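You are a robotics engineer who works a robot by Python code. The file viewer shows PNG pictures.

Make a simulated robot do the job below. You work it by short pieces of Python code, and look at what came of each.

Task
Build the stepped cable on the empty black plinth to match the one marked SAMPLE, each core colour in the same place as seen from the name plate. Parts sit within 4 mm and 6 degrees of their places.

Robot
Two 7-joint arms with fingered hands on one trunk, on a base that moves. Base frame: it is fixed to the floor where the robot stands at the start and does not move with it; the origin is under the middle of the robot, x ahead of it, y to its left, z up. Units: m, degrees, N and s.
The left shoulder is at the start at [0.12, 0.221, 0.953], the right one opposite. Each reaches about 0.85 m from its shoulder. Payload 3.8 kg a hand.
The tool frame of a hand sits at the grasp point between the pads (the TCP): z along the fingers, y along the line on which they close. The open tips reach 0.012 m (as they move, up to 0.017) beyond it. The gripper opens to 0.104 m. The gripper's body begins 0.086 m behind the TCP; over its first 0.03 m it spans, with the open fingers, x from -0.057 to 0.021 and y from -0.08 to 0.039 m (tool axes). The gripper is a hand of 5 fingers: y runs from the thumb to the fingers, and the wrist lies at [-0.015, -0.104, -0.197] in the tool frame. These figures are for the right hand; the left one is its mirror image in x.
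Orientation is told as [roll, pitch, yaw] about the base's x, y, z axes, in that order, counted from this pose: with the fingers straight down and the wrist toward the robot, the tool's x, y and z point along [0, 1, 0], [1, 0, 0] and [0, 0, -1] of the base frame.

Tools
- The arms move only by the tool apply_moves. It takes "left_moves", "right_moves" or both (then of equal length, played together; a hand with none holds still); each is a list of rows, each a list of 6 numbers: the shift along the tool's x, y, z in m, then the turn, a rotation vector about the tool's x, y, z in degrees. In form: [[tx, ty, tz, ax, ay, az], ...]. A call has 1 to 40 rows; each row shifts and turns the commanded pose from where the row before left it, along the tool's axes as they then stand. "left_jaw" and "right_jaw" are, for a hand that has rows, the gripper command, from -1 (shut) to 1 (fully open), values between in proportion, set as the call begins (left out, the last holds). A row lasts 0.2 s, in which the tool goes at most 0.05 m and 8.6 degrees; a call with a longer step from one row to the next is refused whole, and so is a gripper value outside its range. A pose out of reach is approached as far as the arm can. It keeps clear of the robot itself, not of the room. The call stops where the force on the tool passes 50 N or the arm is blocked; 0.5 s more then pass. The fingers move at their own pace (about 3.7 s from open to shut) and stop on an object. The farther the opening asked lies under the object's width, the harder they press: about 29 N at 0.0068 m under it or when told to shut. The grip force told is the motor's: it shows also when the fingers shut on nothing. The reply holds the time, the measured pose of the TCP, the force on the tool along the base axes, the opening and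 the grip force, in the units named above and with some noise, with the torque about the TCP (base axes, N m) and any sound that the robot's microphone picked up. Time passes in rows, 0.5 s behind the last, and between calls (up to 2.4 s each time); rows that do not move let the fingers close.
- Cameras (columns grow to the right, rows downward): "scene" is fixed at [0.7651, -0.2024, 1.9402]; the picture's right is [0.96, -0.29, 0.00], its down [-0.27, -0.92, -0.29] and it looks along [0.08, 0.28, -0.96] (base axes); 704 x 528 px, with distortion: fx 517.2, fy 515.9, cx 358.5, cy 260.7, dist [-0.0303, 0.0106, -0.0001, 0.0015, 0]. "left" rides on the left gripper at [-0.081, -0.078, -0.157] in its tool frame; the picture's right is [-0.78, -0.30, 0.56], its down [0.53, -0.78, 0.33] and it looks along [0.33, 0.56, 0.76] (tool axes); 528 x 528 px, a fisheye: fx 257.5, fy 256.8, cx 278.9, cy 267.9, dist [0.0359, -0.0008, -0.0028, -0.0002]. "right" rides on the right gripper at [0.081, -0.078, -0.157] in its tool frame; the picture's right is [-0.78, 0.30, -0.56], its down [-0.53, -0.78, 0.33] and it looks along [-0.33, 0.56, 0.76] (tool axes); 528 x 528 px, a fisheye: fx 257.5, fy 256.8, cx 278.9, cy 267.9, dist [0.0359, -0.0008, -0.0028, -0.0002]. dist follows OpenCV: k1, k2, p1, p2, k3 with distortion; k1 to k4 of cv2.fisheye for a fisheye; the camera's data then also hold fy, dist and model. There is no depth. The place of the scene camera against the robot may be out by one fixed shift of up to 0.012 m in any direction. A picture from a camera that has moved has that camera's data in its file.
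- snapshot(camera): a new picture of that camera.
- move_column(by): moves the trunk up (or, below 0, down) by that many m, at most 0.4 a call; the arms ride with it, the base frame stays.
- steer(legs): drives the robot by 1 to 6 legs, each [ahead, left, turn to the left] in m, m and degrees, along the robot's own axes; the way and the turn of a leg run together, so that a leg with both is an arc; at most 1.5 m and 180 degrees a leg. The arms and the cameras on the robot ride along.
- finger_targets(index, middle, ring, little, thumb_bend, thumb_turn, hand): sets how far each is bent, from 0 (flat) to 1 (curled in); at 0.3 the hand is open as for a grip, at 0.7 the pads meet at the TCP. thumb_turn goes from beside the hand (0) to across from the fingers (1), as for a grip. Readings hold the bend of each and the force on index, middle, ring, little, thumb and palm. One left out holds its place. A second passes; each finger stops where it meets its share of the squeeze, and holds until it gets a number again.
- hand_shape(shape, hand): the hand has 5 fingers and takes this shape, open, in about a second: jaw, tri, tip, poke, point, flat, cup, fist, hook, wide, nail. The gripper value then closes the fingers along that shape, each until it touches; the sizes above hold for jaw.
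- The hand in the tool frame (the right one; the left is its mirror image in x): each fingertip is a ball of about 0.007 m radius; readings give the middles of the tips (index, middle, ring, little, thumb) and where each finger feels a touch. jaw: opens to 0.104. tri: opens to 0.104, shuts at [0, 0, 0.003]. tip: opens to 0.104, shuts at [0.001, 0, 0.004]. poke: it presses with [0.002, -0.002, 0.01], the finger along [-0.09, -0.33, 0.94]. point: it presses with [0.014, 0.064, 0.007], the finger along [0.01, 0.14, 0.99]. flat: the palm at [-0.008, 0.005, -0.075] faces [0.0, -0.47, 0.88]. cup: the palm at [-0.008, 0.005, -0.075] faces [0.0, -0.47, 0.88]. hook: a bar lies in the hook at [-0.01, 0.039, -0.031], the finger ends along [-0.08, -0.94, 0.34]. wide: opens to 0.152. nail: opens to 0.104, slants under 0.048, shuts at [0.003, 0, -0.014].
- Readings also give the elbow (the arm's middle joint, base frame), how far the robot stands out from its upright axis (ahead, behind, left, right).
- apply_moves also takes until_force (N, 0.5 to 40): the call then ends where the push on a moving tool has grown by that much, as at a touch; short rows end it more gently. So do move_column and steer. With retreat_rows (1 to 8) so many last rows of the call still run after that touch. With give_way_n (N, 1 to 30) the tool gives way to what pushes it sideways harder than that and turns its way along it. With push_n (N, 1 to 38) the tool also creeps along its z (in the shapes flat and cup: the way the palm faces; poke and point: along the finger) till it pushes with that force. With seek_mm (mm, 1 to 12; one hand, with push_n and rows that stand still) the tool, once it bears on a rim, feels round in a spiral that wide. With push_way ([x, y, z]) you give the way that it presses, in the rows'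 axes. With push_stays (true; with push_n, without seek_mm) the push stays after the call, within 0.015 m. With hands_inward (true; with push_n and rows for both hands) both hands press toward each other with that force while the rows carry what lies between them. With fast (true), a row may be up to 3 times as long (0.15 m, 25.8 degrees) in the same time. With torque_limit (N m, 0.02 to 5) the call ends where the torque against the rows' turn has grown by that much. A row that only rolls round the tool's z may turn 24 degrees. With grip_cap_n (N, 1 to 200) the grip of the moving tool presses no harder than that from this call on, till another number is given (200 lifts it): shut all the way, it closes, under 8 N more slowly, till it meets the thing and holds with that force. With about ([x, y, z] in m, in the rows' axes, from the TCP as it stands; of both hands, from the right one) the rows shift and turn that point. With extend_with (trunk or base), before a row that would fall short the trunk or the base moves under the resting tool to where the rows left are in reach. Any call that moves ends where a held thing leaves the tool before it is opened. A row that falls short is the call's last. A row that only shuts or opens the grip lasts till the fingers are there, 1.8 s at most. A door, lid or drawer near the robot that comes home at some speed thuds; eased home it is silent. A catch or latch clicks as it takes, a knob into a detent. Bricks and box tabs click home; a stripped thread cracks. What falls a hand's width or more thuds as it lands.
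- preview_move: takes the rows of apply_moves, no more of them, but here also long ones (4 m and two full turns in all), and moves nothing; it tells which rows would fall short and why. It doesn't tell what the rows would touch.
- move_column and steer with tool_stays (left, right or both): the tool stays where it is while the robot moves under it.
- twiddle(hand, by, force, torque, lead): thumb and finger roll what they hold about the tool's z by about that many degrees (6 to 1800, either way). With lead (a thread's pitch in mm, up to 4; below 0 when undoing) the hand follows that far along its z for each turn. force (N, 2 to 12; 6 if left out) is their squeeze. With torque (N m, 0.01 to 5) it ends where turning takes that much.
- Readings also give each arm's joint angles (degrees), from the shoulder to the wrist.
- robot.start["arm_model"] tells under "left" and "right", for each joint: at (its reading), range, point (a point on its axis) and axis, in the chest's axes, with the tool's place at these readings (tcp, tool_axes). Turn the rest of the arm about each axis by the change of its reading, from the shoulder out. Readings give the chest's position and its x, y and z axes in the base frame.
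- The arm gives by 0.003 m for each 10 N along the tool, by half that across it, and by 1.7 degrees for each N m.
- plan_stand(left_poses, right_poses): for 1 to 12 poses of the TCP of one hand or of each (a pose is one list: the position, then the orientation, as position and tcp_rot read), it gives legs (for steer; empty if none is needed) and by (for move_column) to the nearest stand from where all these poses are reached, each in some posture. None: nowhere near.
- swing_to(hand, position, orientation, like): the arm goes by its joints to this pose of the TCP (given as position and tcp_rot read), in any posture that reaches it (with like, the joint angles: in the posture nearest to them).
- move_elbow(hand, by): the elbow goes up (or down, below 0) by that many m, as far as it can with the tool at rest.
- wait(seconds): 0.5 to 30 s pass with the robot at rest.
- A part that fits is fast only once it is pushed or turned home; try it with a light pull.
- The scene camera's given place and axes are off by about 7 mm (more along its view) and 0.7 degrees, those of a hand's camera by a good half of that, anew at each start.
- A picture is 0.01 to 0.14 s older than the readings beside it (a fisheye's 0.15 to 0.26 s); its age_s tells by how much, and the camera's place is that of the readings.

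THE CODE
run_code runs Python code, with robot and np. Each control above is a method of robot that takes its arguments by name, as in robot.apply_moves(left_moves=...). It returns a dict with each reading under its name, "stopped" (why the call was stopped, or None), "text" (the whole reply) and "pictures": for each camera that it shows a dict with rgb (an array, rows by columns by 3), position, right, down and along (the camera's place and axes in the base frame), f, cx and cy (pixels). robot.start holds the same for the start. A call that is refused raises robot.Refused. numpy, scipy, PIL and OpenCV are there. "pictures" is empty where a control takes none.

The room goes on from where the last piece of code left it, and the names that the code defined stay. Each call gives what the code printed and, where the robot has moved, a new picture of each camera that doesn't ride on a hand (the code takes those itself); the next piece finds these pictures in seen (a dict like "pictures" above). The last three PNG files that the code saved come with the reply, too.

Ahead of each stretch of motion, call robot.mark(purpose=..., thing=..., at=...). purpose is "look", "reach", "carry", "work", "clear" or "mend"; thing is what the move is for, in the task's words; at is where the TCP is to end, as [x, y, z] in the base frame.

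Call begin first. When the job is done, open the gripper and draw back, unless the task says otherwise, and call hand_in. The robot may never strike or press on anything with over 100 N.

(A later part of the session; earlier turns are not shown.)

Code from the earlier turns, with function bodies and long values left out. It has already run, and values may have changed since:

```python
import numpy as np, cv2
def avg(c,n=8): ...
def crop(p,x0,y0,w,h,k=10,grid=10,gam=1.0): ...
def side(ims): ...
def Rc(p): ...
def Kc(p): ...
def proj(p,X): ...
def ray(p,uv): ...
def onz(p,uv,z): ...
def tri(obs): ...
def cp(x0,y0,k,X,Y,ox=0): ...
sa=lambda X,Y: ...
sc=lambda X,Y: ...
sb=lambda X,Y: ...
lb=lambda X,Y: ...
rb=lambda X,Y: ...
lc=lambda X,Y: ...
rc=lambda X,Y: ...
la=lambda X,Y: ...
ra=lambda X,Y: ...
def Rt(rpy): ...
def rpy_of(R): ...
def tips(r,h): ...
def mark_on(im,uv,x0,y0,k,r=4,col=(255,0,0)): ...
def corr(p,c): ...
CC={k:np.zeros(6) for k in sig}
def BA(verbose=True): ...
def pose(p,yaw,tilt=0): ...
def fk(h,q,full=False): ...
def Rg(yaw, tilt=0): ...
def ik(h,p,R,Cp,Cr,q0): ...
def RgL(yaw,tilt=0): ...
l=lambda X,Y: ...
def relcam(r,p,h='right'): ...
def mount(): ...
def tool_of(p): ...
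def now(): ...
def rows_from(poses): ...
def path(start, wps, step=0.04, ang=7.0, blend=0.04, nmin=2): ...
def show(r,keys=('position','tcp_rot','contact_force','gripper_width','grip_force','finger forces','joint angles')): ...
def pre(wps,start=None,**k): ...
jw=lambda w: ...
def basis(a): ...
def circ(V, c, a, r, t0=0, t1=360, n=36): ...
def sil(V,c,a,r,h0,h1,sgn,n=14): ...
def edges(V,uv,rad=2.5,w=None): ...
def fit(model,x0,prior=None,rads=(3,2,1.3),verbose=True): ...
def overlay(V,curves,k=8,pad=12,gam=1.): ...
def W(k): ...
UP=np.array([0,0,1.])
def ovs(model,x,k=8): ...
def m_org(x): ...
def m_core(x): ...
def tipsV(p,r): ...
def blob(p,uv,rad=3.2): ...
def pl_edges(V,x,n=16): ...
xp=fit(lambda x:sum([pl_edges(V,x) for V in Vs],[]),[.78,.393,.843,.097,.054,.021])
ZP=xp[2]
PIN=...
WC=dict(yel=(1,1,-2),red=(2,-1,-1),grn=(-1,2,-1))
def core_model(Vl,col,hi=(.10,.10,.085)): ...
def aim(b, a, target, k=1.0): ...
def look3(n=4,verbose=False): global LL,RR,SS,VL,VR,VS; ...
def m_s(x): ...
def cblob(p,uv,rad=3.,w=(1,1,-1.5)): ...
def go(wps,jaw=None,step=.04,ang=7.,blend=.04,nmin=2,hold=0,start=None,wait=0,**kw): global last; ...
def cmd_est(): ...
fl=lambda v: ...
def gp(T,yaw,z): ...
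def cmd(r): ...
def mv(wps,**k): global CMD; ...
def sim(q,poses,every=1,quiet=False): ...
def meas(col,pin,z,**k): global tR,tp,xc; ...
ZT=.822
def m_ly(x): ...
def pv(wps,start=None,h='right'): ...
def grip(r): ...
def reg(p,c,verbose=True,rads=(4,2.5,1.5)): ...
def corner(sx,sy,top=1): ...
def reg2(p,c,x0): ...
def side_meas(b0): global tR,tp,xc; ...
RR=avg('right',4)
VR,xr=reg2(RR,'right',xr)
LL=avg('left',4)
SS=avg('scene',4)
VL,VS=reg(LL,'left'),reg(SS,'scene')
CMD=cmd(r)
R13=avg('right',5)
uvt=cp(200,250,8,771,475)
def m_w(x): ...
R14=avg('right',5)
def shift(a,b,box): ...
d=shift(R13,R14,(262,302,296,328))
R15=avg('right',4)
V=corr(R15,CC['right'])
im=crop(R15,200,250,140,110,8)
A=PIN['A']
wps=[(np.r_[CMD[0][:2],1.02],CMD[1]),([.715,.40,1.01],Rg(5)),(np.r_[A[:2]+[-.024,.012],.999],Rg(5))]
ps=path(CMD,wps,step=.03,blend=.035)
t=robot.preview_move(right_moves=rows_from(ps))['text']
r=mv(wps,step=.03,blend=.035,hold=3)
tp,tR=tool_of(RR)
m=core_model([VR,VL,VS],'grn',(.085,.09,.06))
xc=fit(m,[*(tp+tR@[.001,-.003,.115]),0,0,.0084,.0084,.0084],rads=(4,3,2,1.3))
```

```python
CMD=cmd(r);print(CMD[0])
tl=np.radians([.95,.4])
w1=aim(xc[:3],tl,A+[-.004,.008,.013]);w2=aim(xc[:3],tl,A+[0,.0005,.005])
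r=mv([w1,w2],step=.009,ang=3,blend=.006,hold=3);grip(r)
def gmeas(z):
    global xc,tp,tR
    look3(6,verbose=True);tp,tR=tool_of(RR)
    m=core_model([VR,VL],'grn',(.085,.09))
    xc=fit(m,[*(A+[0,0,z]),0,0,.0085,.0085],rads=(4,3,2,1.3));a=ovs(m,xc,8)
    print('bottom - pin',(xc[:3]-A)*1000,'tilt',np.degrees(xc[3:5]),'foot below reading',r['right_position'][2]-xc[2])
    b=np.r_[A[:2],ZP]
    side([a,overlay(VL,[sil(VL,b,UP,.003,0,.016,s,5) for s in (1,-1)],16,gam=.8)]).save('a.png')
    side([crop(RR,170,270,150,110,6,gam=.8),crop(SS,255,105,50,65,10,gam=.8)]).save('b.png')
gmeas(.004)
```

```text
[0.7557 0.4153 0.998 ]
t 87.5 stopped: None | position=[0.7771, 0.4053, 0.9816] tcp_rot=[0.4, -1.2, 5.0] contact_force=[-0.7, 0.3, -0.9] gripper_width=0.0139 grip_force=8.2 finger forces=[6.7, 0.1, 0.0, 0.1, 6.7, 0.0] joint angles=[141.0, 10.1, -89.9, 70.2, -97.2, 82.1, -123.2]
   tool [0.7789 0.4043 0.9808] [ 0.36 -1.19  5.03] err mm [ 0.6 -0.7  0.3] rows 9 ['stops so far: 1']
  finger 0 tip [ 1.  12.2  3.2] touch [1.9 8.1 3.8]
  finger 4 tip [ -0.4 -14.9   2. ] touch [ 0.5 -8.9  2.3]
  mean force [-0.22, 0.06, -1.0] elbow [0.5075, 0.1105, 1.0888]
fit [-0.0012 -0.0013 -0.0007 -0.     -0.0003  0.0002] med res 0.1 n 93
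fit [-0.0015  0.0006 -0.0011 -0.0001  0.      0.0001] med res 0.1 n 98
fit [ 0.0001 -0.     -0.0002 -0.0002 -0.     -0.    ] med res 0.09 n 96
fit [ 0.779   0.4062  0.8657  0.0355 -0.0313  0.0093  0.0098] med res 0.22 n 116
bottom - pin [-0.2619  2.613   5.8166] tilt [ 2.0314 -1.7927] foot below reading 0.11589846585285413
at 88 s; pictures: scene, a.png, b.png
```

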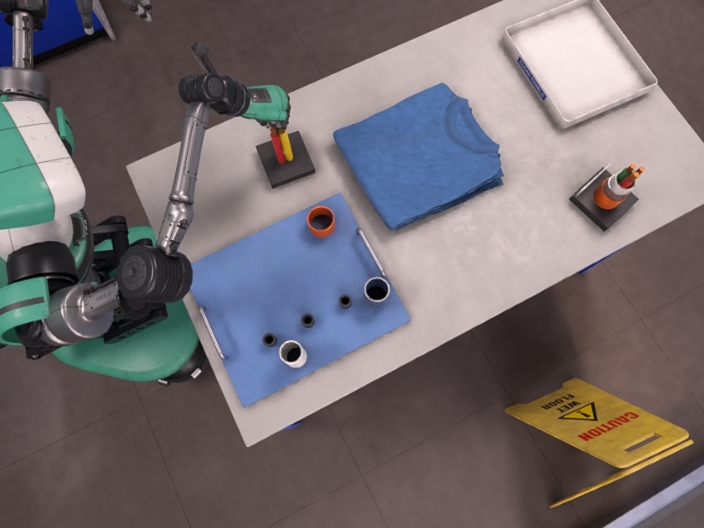

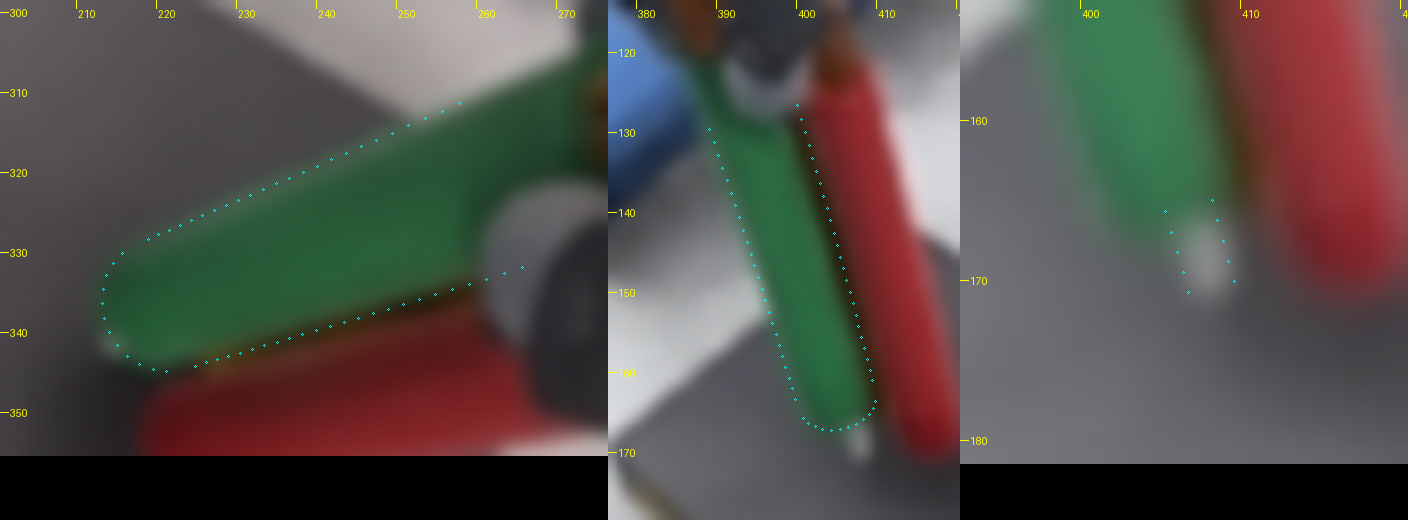

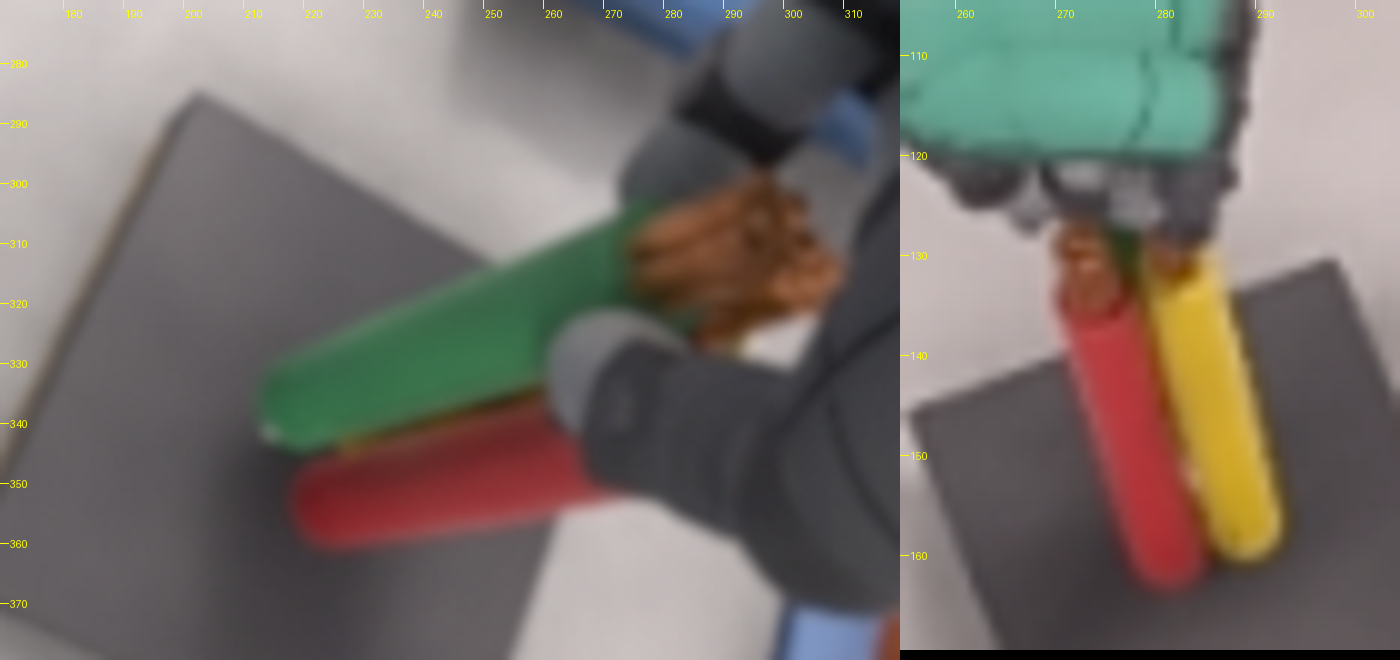

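```python
def gfree(z0,zfix=None):
    def m(x):
        o=[];b=x[:3];a=np.r_[x[3:5],1]
        for V,rr,hi in ((VR,.0087,.085),(VL,.0085,.085)):
            o+=[(V,sil(V,b,a,rr,.003,hi,-1,24),WC['grn']),(V,circ(V,b,a,rr,-80,45,14),WC['grn'])]
        return o
    top=VR['position']+Rc(VR)@(Rc(corr(RR,CC['right'])).T@(tp+tR@[.001,-.001,.003]-corr(RR,CC['right'])['position']))
    pr=lambda x:np.r_[(x[:2]+x[3:5]*(top[2]-x[2])-top[:2])*700,0 if zfix is None else (x[2]-zfix)*3000]
    x=fit(m,[*(A+[0,.002,z0]),0,0],prior=pr,rads=(3,2,1.3),verbose=False);ovs(m,x,8).save('a.png')
    print('bottom - pin',(x[:3]-A)*1000,'tilt',np.degrees(x[3:5]),'top',(top-A)*1000);return x
xc=gfree(.005);xc=gfree(.005,r['right_position'][2]-.1157)
```

```text
bottom - pin [-0.3365  3.312   5.5939] tilt [-0.4348  0.0959] top [ -1.3487   3.4898 118.1291]
bottom - pin [-0.5097  3.4118  6.006 ] tilt [-0.3485  0.0617] top [ -1.3487   3.4898 118.1291]
at 88 s; pictures: a.png
```

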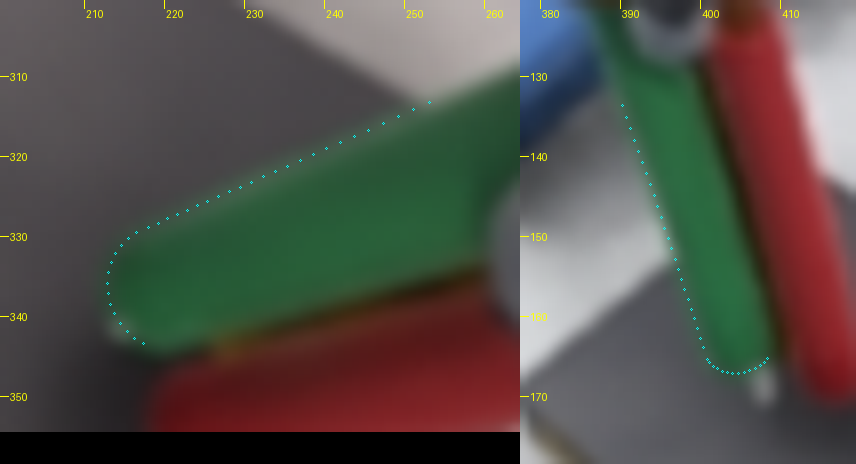

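```python
w=aim(xc[:3],[-.005,-.005],A+[0,.0001,.003])
r=mv([w],step=.005,ang=3,hold=3);grip(r)
gmeas(.003)
xc=gfree(.003);xc=gfree(.003,r['right_position'][2]-.1157)
```

```text
t 88.8 stopped: None | position=[0.7788, 0.4033, 0.9787] tcp_rot=[-0.1, -0.9, 5.0] contact_force=[0.0, 0.3, -1.4] gripper_width=0.0139 grip_force=7.5 finger forces=[6.6, 0.1, 0.1, 0.0, 6.7, 0.0] joint angles=[140.7, 10.3, -90.2, 70.3, -97.4, 82.2, -123.6]
   tool [0.7796 0.4015 0.9784] [-0.08 -0.88  4.95] err mm [ 0.2 -0.7  0.9] rows 6 ['stops so far: 1']
  finger 0 tip [ 1.  12.2  3.2] touch [0.9 8.1 3.7]
  finger 4 tip [ -0.4 -14.9   2. ] touch [-0.8 -8.7  2. ]
  mean force [0.24, -0.33, -1.11] elbow [0.5038, 0.1082, 1.0859]
fit [-0.0011 -0.0014  0.0008  0.0006 -0.0009 -0.001 ] med res 0.12 n 96
fit [-0.0016  0.0008 -0.0009 -0.0002  0.0001  0.    ] med res 0.1 n 96
fit [ 0.0001 -0.     -0.0001 -0.0002 -0.      0.    ] med res 0.1 n 97
fit [ 0.7807  0.4029  0.861   0.0232 -0.0134  0.0087  0.009 ] med res 0.2 n 118
bottom - pin [ 1.4138 -0.6956  1.1304] tilt [ 1.3296 -0.77  ] foot below reading 0.1176847137537923
bottom - pin [ 0.6017 -0.2642  2.9155] tilt [0.0253 0.3508] top [  0.4641   0.422  114.6123]
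bottom - pin [ 0.5007 -0.2099  3.1124] tilt [0.0905 0.3347] top [  0.4641   0.422  114.6123]
at 89 s; pictures: scene, b.png, a.png
```

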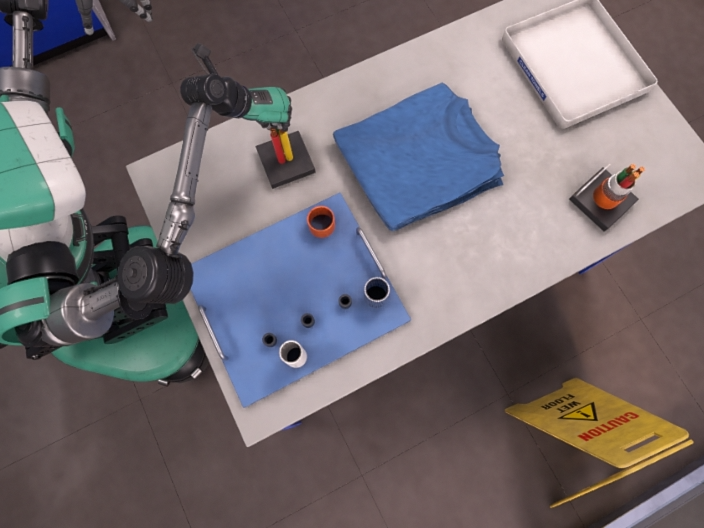

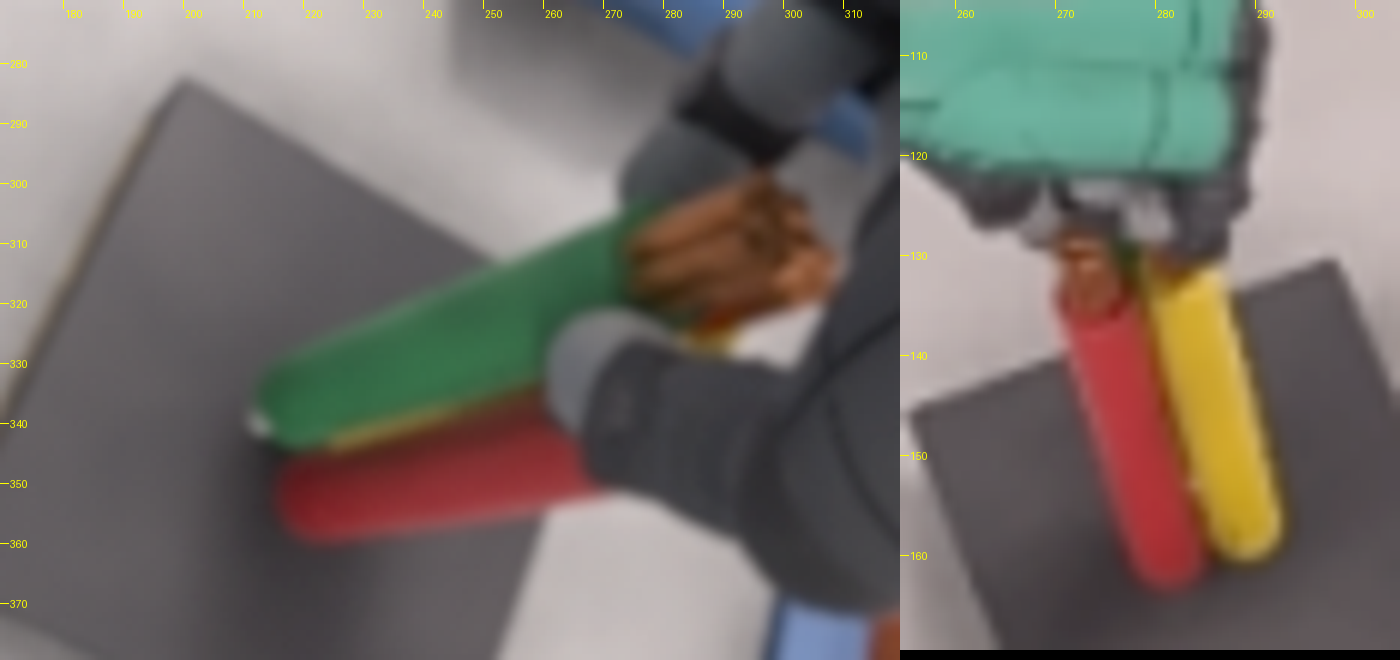

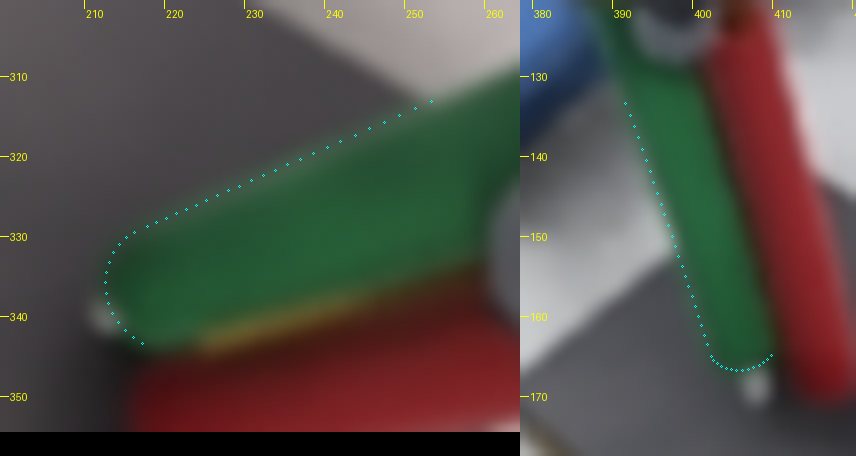

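```python
z0=r['right_position'][2]
r=mv([(CMD[0]+[-.0004,.0003,-.003],CMD[1]),(CMD[0]+[-.0004,.0005,-.0225],CMD[1])],step=.002,blend=.001,until_force=1.8);grip(r)
dz=z0-r['right_position'][2];print('travel',dz)
gmeas(.003-dz)
```

```text
t 91.6 stopped: stopped in row 11 (right hand): the force on the tool changed by as much as was asked; the commanded pose now lies on the row's line, as far along as the tool got | position=[0.7782, 0.4019, 0.9623] tcp_rot=[-0.1, -0.9, 5.0] contact_force=[-0.8, -0.4, -1.3] gripper_width=0.0146 grip_force=8.4 finger forces=[7.2, 0.0, 0.0, 0.0, 7.4, 0.0] joint angles=[139.6, 11.2, -91.0, 72.7, -98.4, 81.1, -121.9]
   tool [0.7789 0.4009 0.9622] [-0.15 -0.82  5.02] err mm [-0.2 -1.8  7.2] rows 14 ['stops so far: 1']
  finger 0 tip [ 1.  12.2  3.2] touch [1.2 6.5 4.4]
  finger 4 tip [ -0.4 -14.9   2. ] touch [-0.1 -9.1  2.5]
  mean force None elbow [0.5095, 0.1021, 1.0832]
travel 0.01639999999999997
fit [-0.0015 -0.0023  0.0016  0.0002 -0.0006  0.    ] med res 0.11 n 92
fit [-0.0015  0.0008 -0.0009 -0.0002  0.0001 -0.0001] med res 0.1 n 98
fit [ 0.0001  0.     -0.0003 -0.0001  0.     -0.0001] med res 0.1 n 99
fit [ 0.7791  0.4032  0.8451  0.056  -0.0244  0.0087  0.0089] med res 0.15 n 118
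bottom - pin [ -0.1653  -0.4434 -14.7603] tilt [ 3.2095 -1.3969] foot below reading 0.1171754501010206
at 92 s; pictures: scene, a.png, b.png
```

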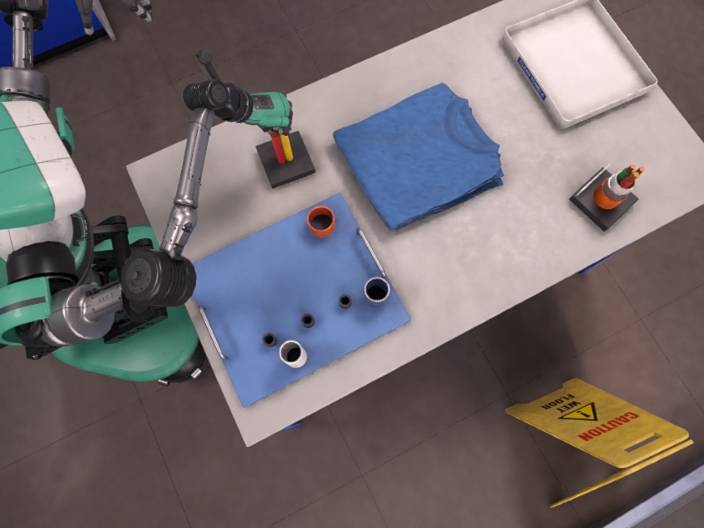

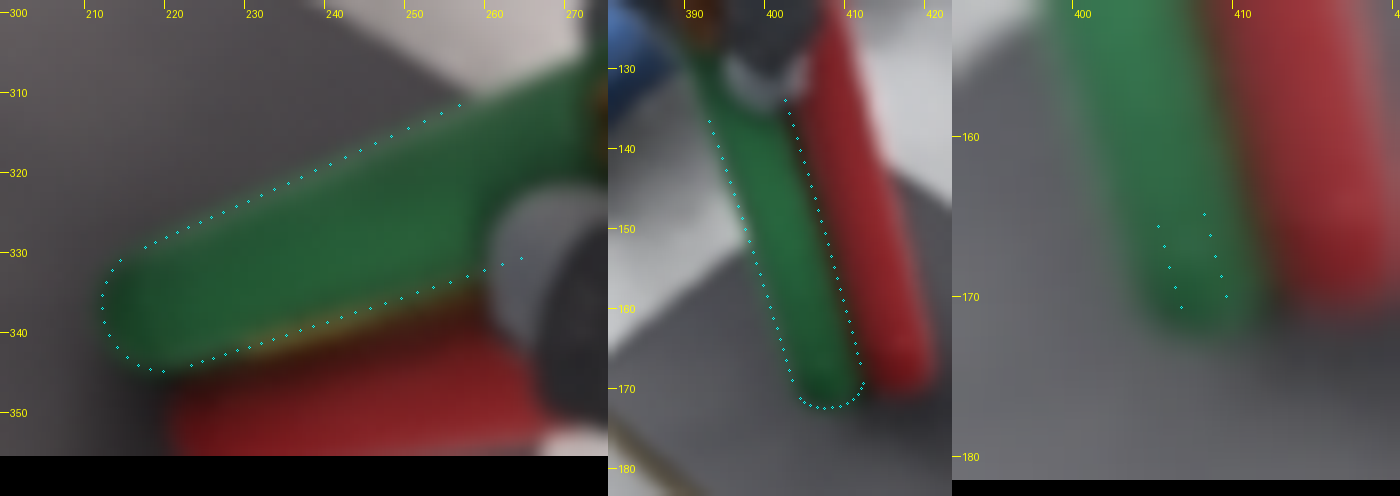

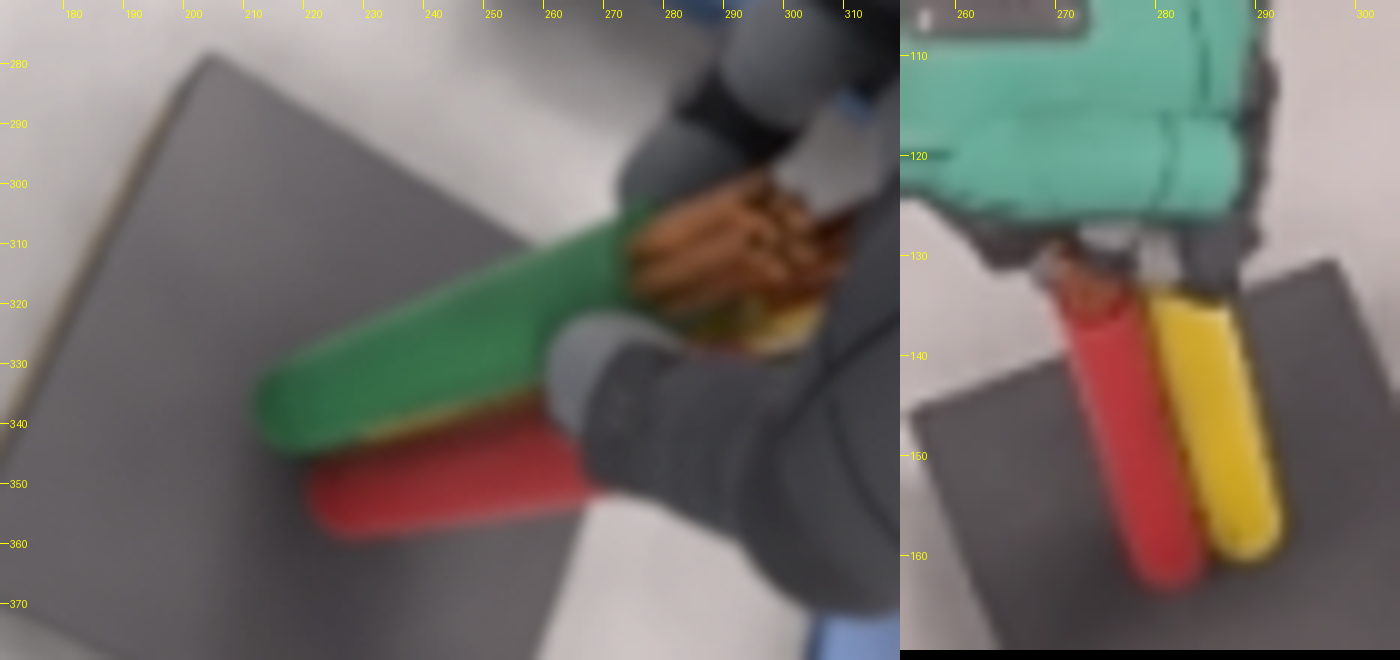

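```python
robot.mark(purpose='clear',thing='green core',at=fl(CMD[0]+[0,0,.06]))
r=robot.apply_moves(right_moves=[[0]*6],right_jaw=jw(.032));show(r);grip(r)
look3()
side([crop(RR,170,270,150,110,6,gam=.8),crop(LL,380,90,60,100,8,gam=.8)]).save('b.png')
```

```text
t 93.1 stopped: None | position=[0.7784, 0.402, 0.9621] tcp_rot=[-0.1, -0.9, 5.0] contact_force=[-0.7, 0.6, 0.2] gripper_width=0.0329 grip_force=0.1 finger forces=[0.0, 0.2, 0.0, 0.0, 0.0, 0.1] joint angles=[139.5, 11.2, -91.0, 72.7, -98.4, 81.0, -121.9]
  mean force [-0.11, 0.09, 0.27] elbow [0.5095, 0.1021, 1.0832]
at 93 s; pictures: scene, b.png
```

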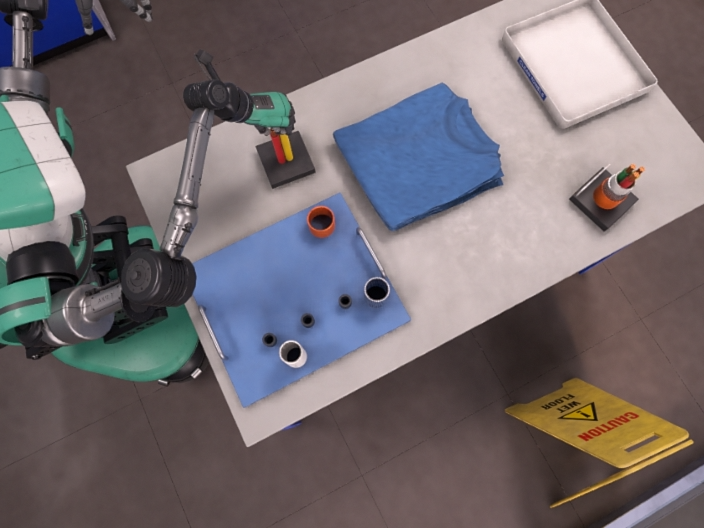

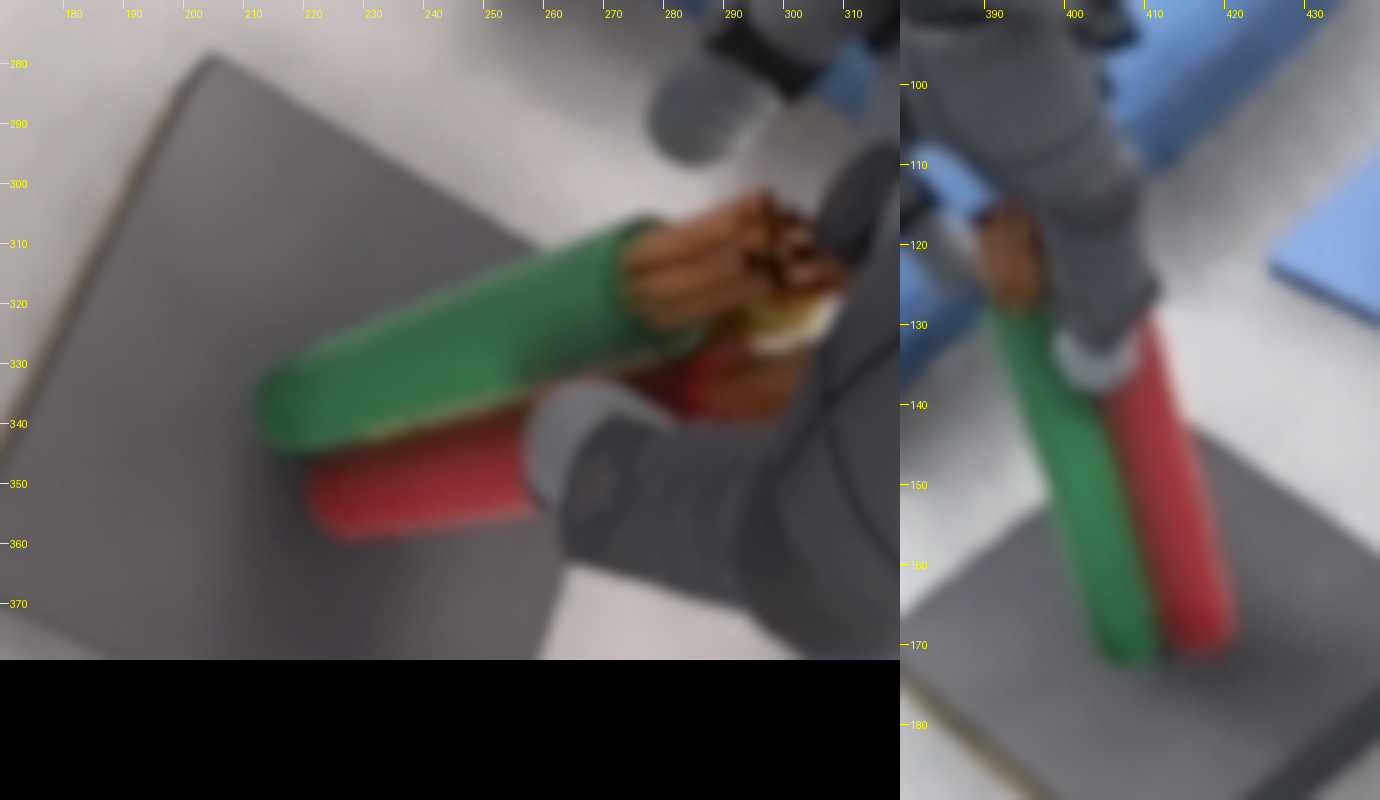

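```python
CMD=cmd(r)
GP=np.array([0,.0005,.0035])
def sp(c,z,yaw,t): R=Rg(yaw,t);return (np.r_[c[:2],z]-R@GP,R)
Wt=np.array([.6788,-.0617,.9215]);CT=xp[:2]
wps=[(np.r_[CMD[0][:2]+[0,.002],1.035],CMD[1]),sp(Wt,1.0,-30,20),sp(Wt,.955,-30,20)]
ps=path(CMD,wps,step=.04,blend=.025)
o=sim(r['right_joint angles'],path(CMD,wps+[sp(Wt,.908,-30,20),sp(Wt,1.0,-30,20),sp(CT,1.08,-30,20),sp(CT,.922,-30,20)],step=.04,blend=.025),4)
print(pv(wps+[sp(Wt,.908,-30,20),sp(Wt,1.0,-30,20),sp(CT,1.09,-30,20),sp(CT,.922,-30,20)]))
print([np.round(p,3) for p,_ in ps[:6]])
assert o[:,9].min()>.93
robot.mark(purpose='reach',thing='white sleeve',at=fl(sp(Wt,.908,-30,20)[0]))
r=mv(wps,step=.04,blend=.025);assert not r['stopped']
r=robot.hand_shape(shape='tri',hand='right');show(r);print(r['right_fingertips'])
R16=avg('right',4);V=corr(R16,CC['right'])
overlay(V,[circ(V,Wt,UP,.0202),circ(V,Wt,UP,.0232),circ(V,Wt-[0,0,.093],UP,.0232,-90,90)],10).save('b.png')
LL=avg('left',6);SS=avg('scene',6);VL,VS=reg(LL,'left'),reg(SS,'scene');L3c,S3c=VL,VS
T=[np.r_[PIN[k][:2],ZP+.142] for k in 'ABC']
side([mark_on(crop(LL,380,100,50,80,10),proj(VL,T),380,100,10,r=2),mark_on(crop(SS,260,110,45,65,12),proj(VS,T),260,110,12,r=2)]).save('a.png')
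```

```text
0 [0.779 0.402 0.962] [ 0. -1.  5.] [ 139.   11.  -91.   72.  -98.   81. -122.] elb [0.508 0.105 1.081] wr [0.708 0.381 1.114]
4 [0.77  0.363 1.032] [ 2. -1.  2.] [ 145.   15.  -88.   70.  -95.   87. -125.] elb [0.491 0.085 1.105] wr [0.697 0.341 1.184]
8 [0.737 0.21  1.022] [  8.  -2. -10.] [ 145.   44.  -87.   96.  -95.   88. -116.] elb [ 0.439 -0.053  1.075] wr [0.656 0.186 1.169]
12 [0.704 0.058 1.011] [ 15.  -1. -21.] [ 146.   69.  -86.  105.  -95.   88. -119.] elb [ 0.354 -0.133  1.024] wr [0.615 0.034 1.154]
16 [ 0.678 -0.062  0.97 ] [ 20.   0. -30.] [ 144.   88.  -87.  107.  -96.   84. -125.] elb [ 0.28  -0.161  0.974] wr [ 0.583 -0.084  1.109]
20 [ 0.68  -0.053  1.001] [ 20.   0. -30.] [ 146.   84.  -85.  104.  -95.   88. -124.] elb [ 0.297 -0.157  0.987] wr [ 0.585 -0.075  1.14 ]
24 [0.713 0.094 1.031] [ 20.   0. -30.] [ 147.   63.  -85.  104.  -97.   91. -104.] elb [ 0.376 -0.118  1.041] wr [0.618 0.072 1.17 ]
28 [0.746 0.244 1.057] [ 20.   0. -30.] [148.  37. -86.  91. -98.  93. -91.] elb [ 0.451 -0.022  1.096] wr [0.651 0.223 1.196]
32 [0.778 0.388 1.075] [ 20.   0. -30.] [148.   9. -87.  64. -99.  92. -89.] elb [0.484 0.116 1.122] wr [0.683 0.366 1.214]
36 [0.779 0.392 0.936] [ 20.   0. -30.] [ 138.   16.  -94.   85. -106.   84.  -74.] elb [0.508 0.079 1.073] wr [0.684 0.37  1.075]
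37 [0.779 0.392 0.925] [ 20.   0. -30.] [ 138.   16.  -94.   86. -107.   84.  -73.] elb [0.509 0.077 1.069] wr [0.684 0.37  1.064]
every row is in reach
[array([0.779, 0.402, 0.962]), array([0.779, 0.403, 0.972]), array([0.779, 0.403, 0.998]), array([0.778, 0.398, 1.028]), array([0.771, 0.368, 1.033]), array([0.763, 0.331, 1.03 ])]
t 97.3 stopped: None | position=[0.6764, -0.0614, 0.9585] tcp_rot=[19.8, -0.2, -29.8] contact_force=[-0.6, -0.2, -0.1] gripper_width=0.0333 grip_force=0.0 finger forces=[0.0, 0.1, 0.0, 0.0, 0.0, 0.0] joint angles=[139.3, 89.3, -84.2, 108.5, -96.7, 82.5, -124.8]
   tool [ 0.6781 -0.064   0.9579] [ 19.87  -0.09 -29.71] err mm [ 0.3 -1.5 -0.4] rows 18 ['stops so far: 1']
t 98.4 stopped: None | position=[0.6765, -0.0612, 0.9587] tcp_rot=[19.8, -0.1, -29.8] contact_force=[-0.1, 0.2, -0.8] gripper_width=0.0954 grip_force=0.0 finger forces=[0.0, 0.0, 0.1, 0.0, 0.1, 0.0] joint angles=[139.3, 89.2, -84.2, 108.5, -96.7, 82.6, -124.8]
[[0.0081, 0.0577, 0.0032], [-0.0094, 0.0542, 0.0053], [-0.0246, -0.0069, -0.0552], [-0.0371, -0.008, -0.0618], [-0.0002, -0.0595, 0.002]]
fit [-0.0015  0.0007 -0.001  -0.0001  0.0002 -0.0002] med res 0.1 n 98
fit [ 0.0001  0.     -0.0002 -0.0001 -0.      0.    ] med res 0.09 n 96
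at 98 s; pictures: scene, b.png, a.png
```

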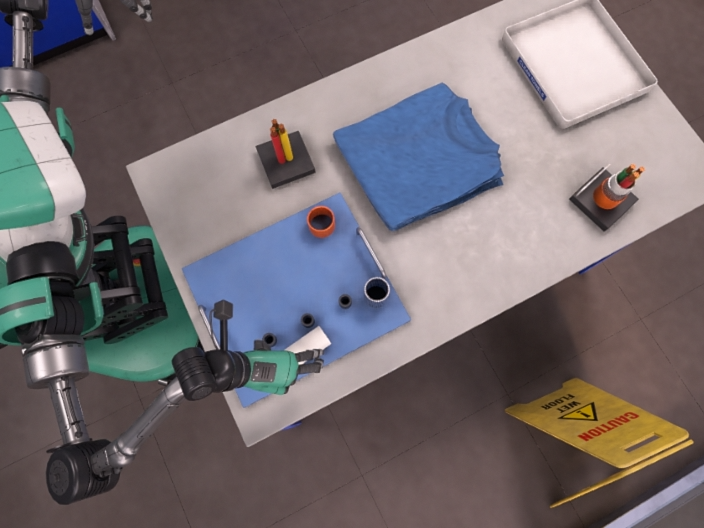

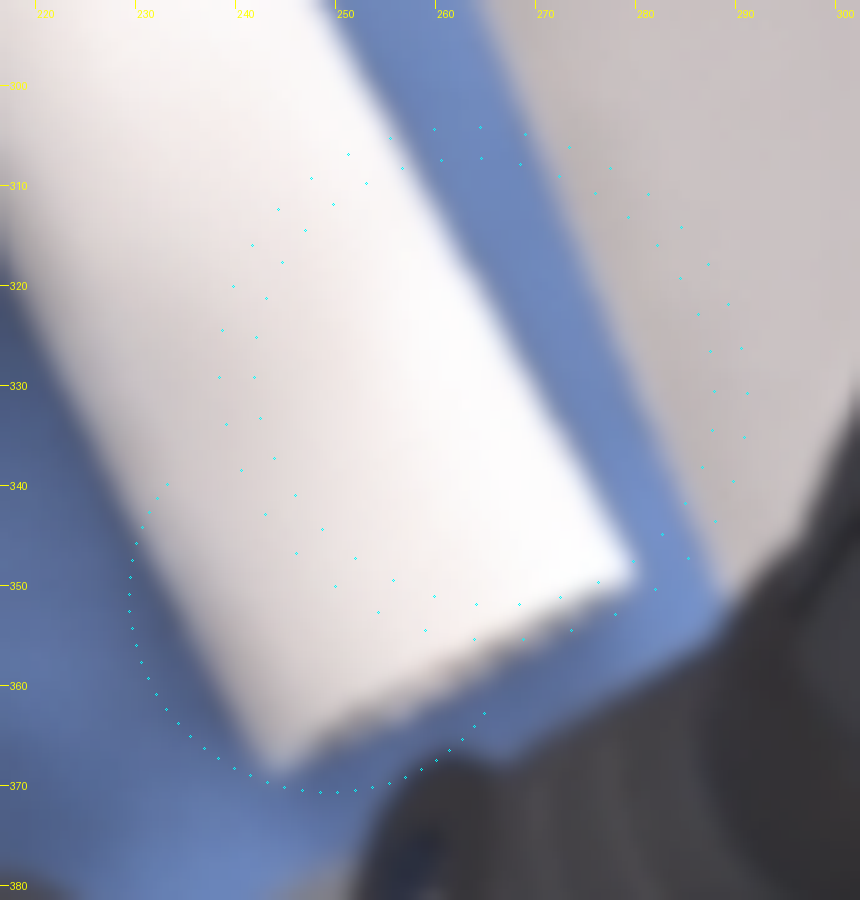

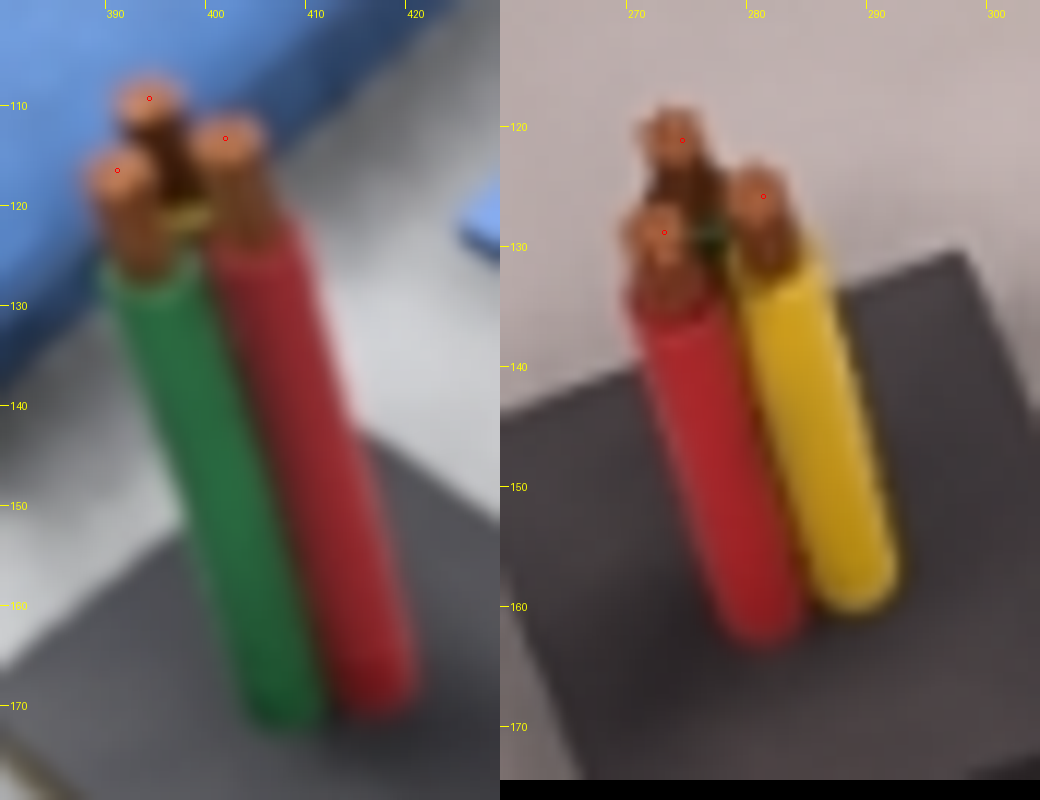

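```python
print([l for l in r['text'].split('\n') if not l.startswith(('left','right','chest'))])
sS=sorted([robot.snapshot(camera='scene')['pictures']['scene'] for _ in range(12)],key=lambda p:-p['age_s'])
sR=sorted([robot.snapshot(camera='right')['pictures']['right'] for _ in range(12)],key=lambda p:-p['age_s'])
print([p['age_s'] for p in sS],[p['age_s'] for p in sR])
side([crop(p,270,305,75,75,10) for p in (sS[0],sS[-1])]).save('a.png')
side([crop(p,170,230,160,170,5) for p in (sR[0],sR[-1])]).save('b.png')
print([np.round(shift(sS[0],p,(312,322,336,348)),2) for p in sS])
print([np.round(shift(sR[0],p,(215,270,270,340)),2) for p in sR])
```

```text
['clock: 98.4', 'trunk travel left (down, up): [-0.062, 0.395]', 'robot x, y, heading: [0.1255, 0.3511, 0.1]', 'stands out: [0.617, 0.366, 0.556, 0.573]', 'stops so far: 1']
[0.022, 0.022, 0.022, 0.022, 0.022, 0.022, 0.022, 0.022, 0.022, 0.022, 0.022, 0.022] [0.189, 0.189, 0.189, 0.189, 0.189, 0.189, 0.189, 0.189, 0.189, 0.189, 0.189, 0.189]
[array([0., 0.]), array([0.01, 0.  ]), array([ 0.  , -0.01]), array([ 0.01, -0.  ]), array([ 0.01, -0.  ]), array([ 0.01, -0.01]), array([ 0.  , -0.01]), array([ 0., -0.]), array([0.  , 0.01]), array([0., 0.]), array([0., 0.]), array([0.01, 0.  ])]
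[array([0., 0.]), array([-0.01, -0.05]), array([-0., -0.]), array([-0.01, -0.01]), array([-0.03, -0.04]), array([ 0.  , -0.01]), array([-0.01, -0.01]), array([-0.01, -0.08]), array([-0.01, -0.05]), array([-0.01, -0.01]), array([-0.03, -0.03]), array([-0.01, -0.01])]
at 98 s; pictures: a.png, b.png
```

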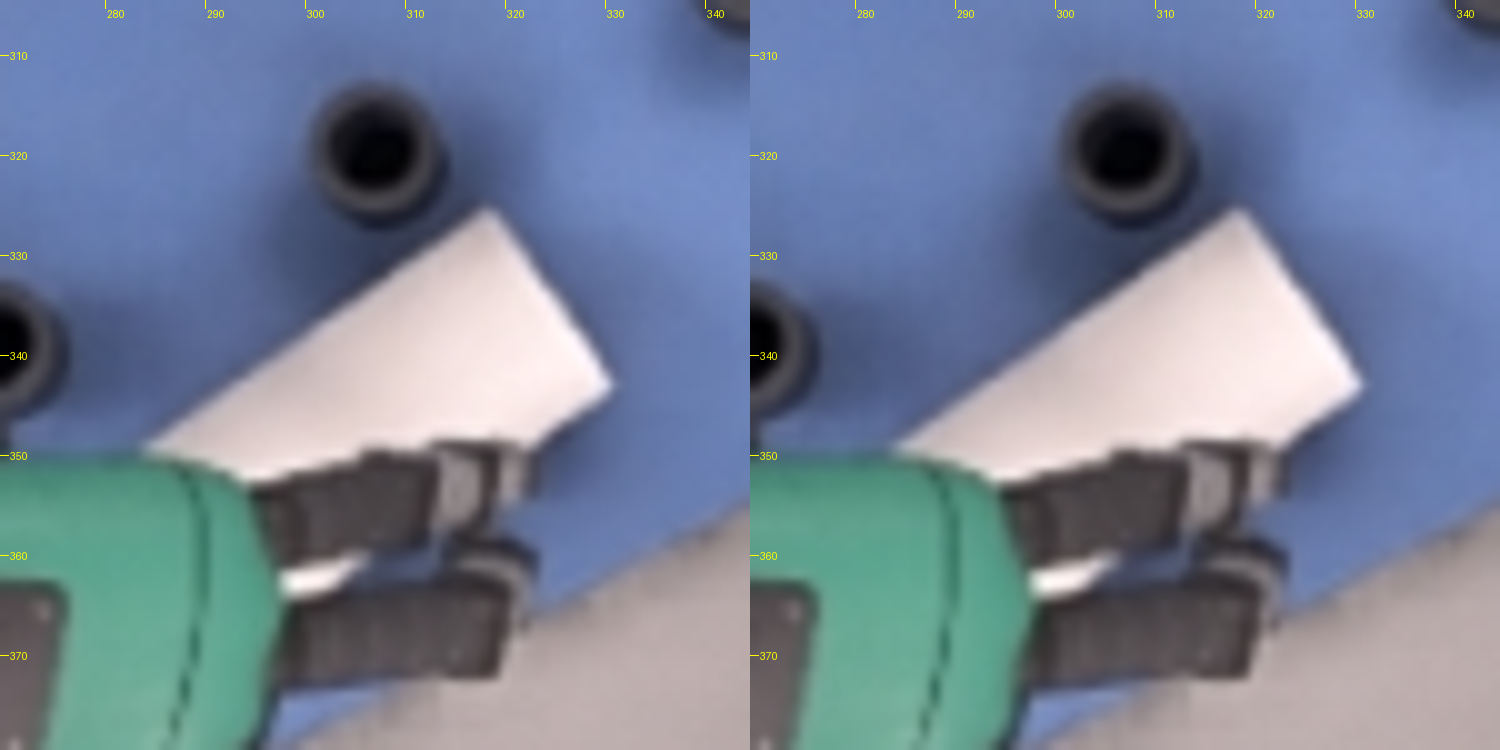

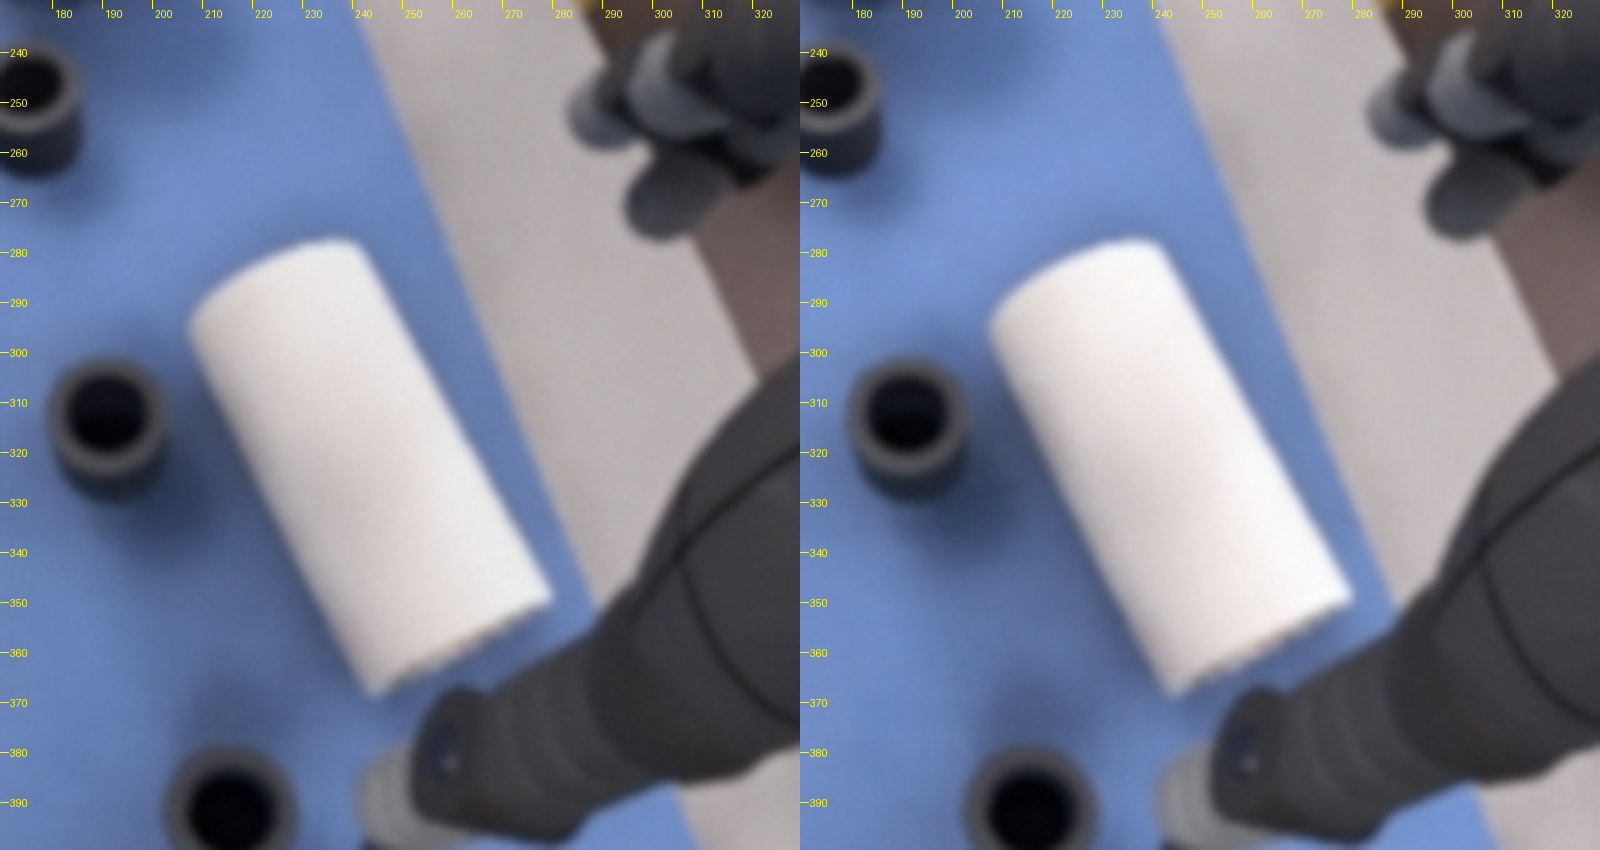

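```python
Vr=corr(R16,CC['right']);Vs_=corr(SS,CC['scene'])
ZTR=.828
hr=[cp(170,230,5,107,414),cp(170,230,5,229,812),cp(170,230,5,27,84)]
for u in hr:print('holder R',onz(Vr,u,.848))
print('holder S',onz(Vs_,cp(270,305,10,371,146),.848))
def ends(V,zc):
    pass
zc=ZTR+.0232
a,b=onz(Vs_,cp(270,305,10,488,204),zc),onz(Vs_,cp(270,305,10,616,385),zc);print('S end',(a+b)/2,np.linalg.norm(a-b))
a,b=onz(Vr,cp(170,230,5,186,327),zc),onz(Vr,cp(170,230,5,362,244),zc);print('R end',(a+b)/2,np.linalg.norm(a-b))
a,b=onz(Vr,cp(170,230,5,371,699),zc),onz(Vr,cp(170,230,5,556,598),zc);print('R other end',(a+b)/2,np.linalg.norm(a-b))
def m_wl(V,hi):
    def m(x):
        e=np.r_[x[:2],zc];a=np.array([np.cos(x[2]),np.sin(x[2]),0])
        return [(V,sil(V,e,a,x[3],-hi[0],-.004,1,20),(1,1,0)),(V,sil(V,e,a,x[3],-hi[1],-.004,-1,20),(1,1,0)),(V,circ(V,e,a,x[3],-60,60,12),(1,1,0))]
    return m
x1=fit(m_wl(Vr,(.088,.088)),[.755,-.04,.3,.023],rads=(6,3,2));x2=fit(m_wl(Vs_,(.018,.018)),x1,rads=(6,3,2))
side([ovs(m_wl(Vr,(.088,.088)),x1,6),ovs(m_wl(Vs_,(.08,.08)),x1,10)]).save('a.png')
print('tray S edge',onz(Vs_,(243,407),ZTR),onz(Vs_,(410.5,319.5),ZTR),'table',onz(Vs_,(247,446.3),ZT),onz(Vs_,(470,330),ZT))
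```

```text
holder R [0.7276 0.0013 0.848 ]
holder R [ 0.6362 -0.0149  0.848 ]
holder R [0.8196 0.018  0.848 ]
holder S [0.7246 0.0043 0.848 ]
S end [ 0.7525 -0.0382  0.8512] 0.04740406660614384
R end [ 0.756  -0.0411  0.8512] 0.048742122598753775
R other end [ 0.6639 -0.071   0.8512] 0.048194093790555385
fit [ 0.7528 -0.0411  0.3162  0.0233] med res 0.1 n 52
fit [ 0.752  -0.039   0.3143  0.0232] med res 0.01 n 52
tray S edge [ 0.5464 -0.1311  0.828 ] [ 0.9404 -0.0602  0.828 ] table [ 0.5339 -0.2092  0.822 ] [ 1.0585 -0.1203  0.822 ]
at 98 s; pictures: a.png
```

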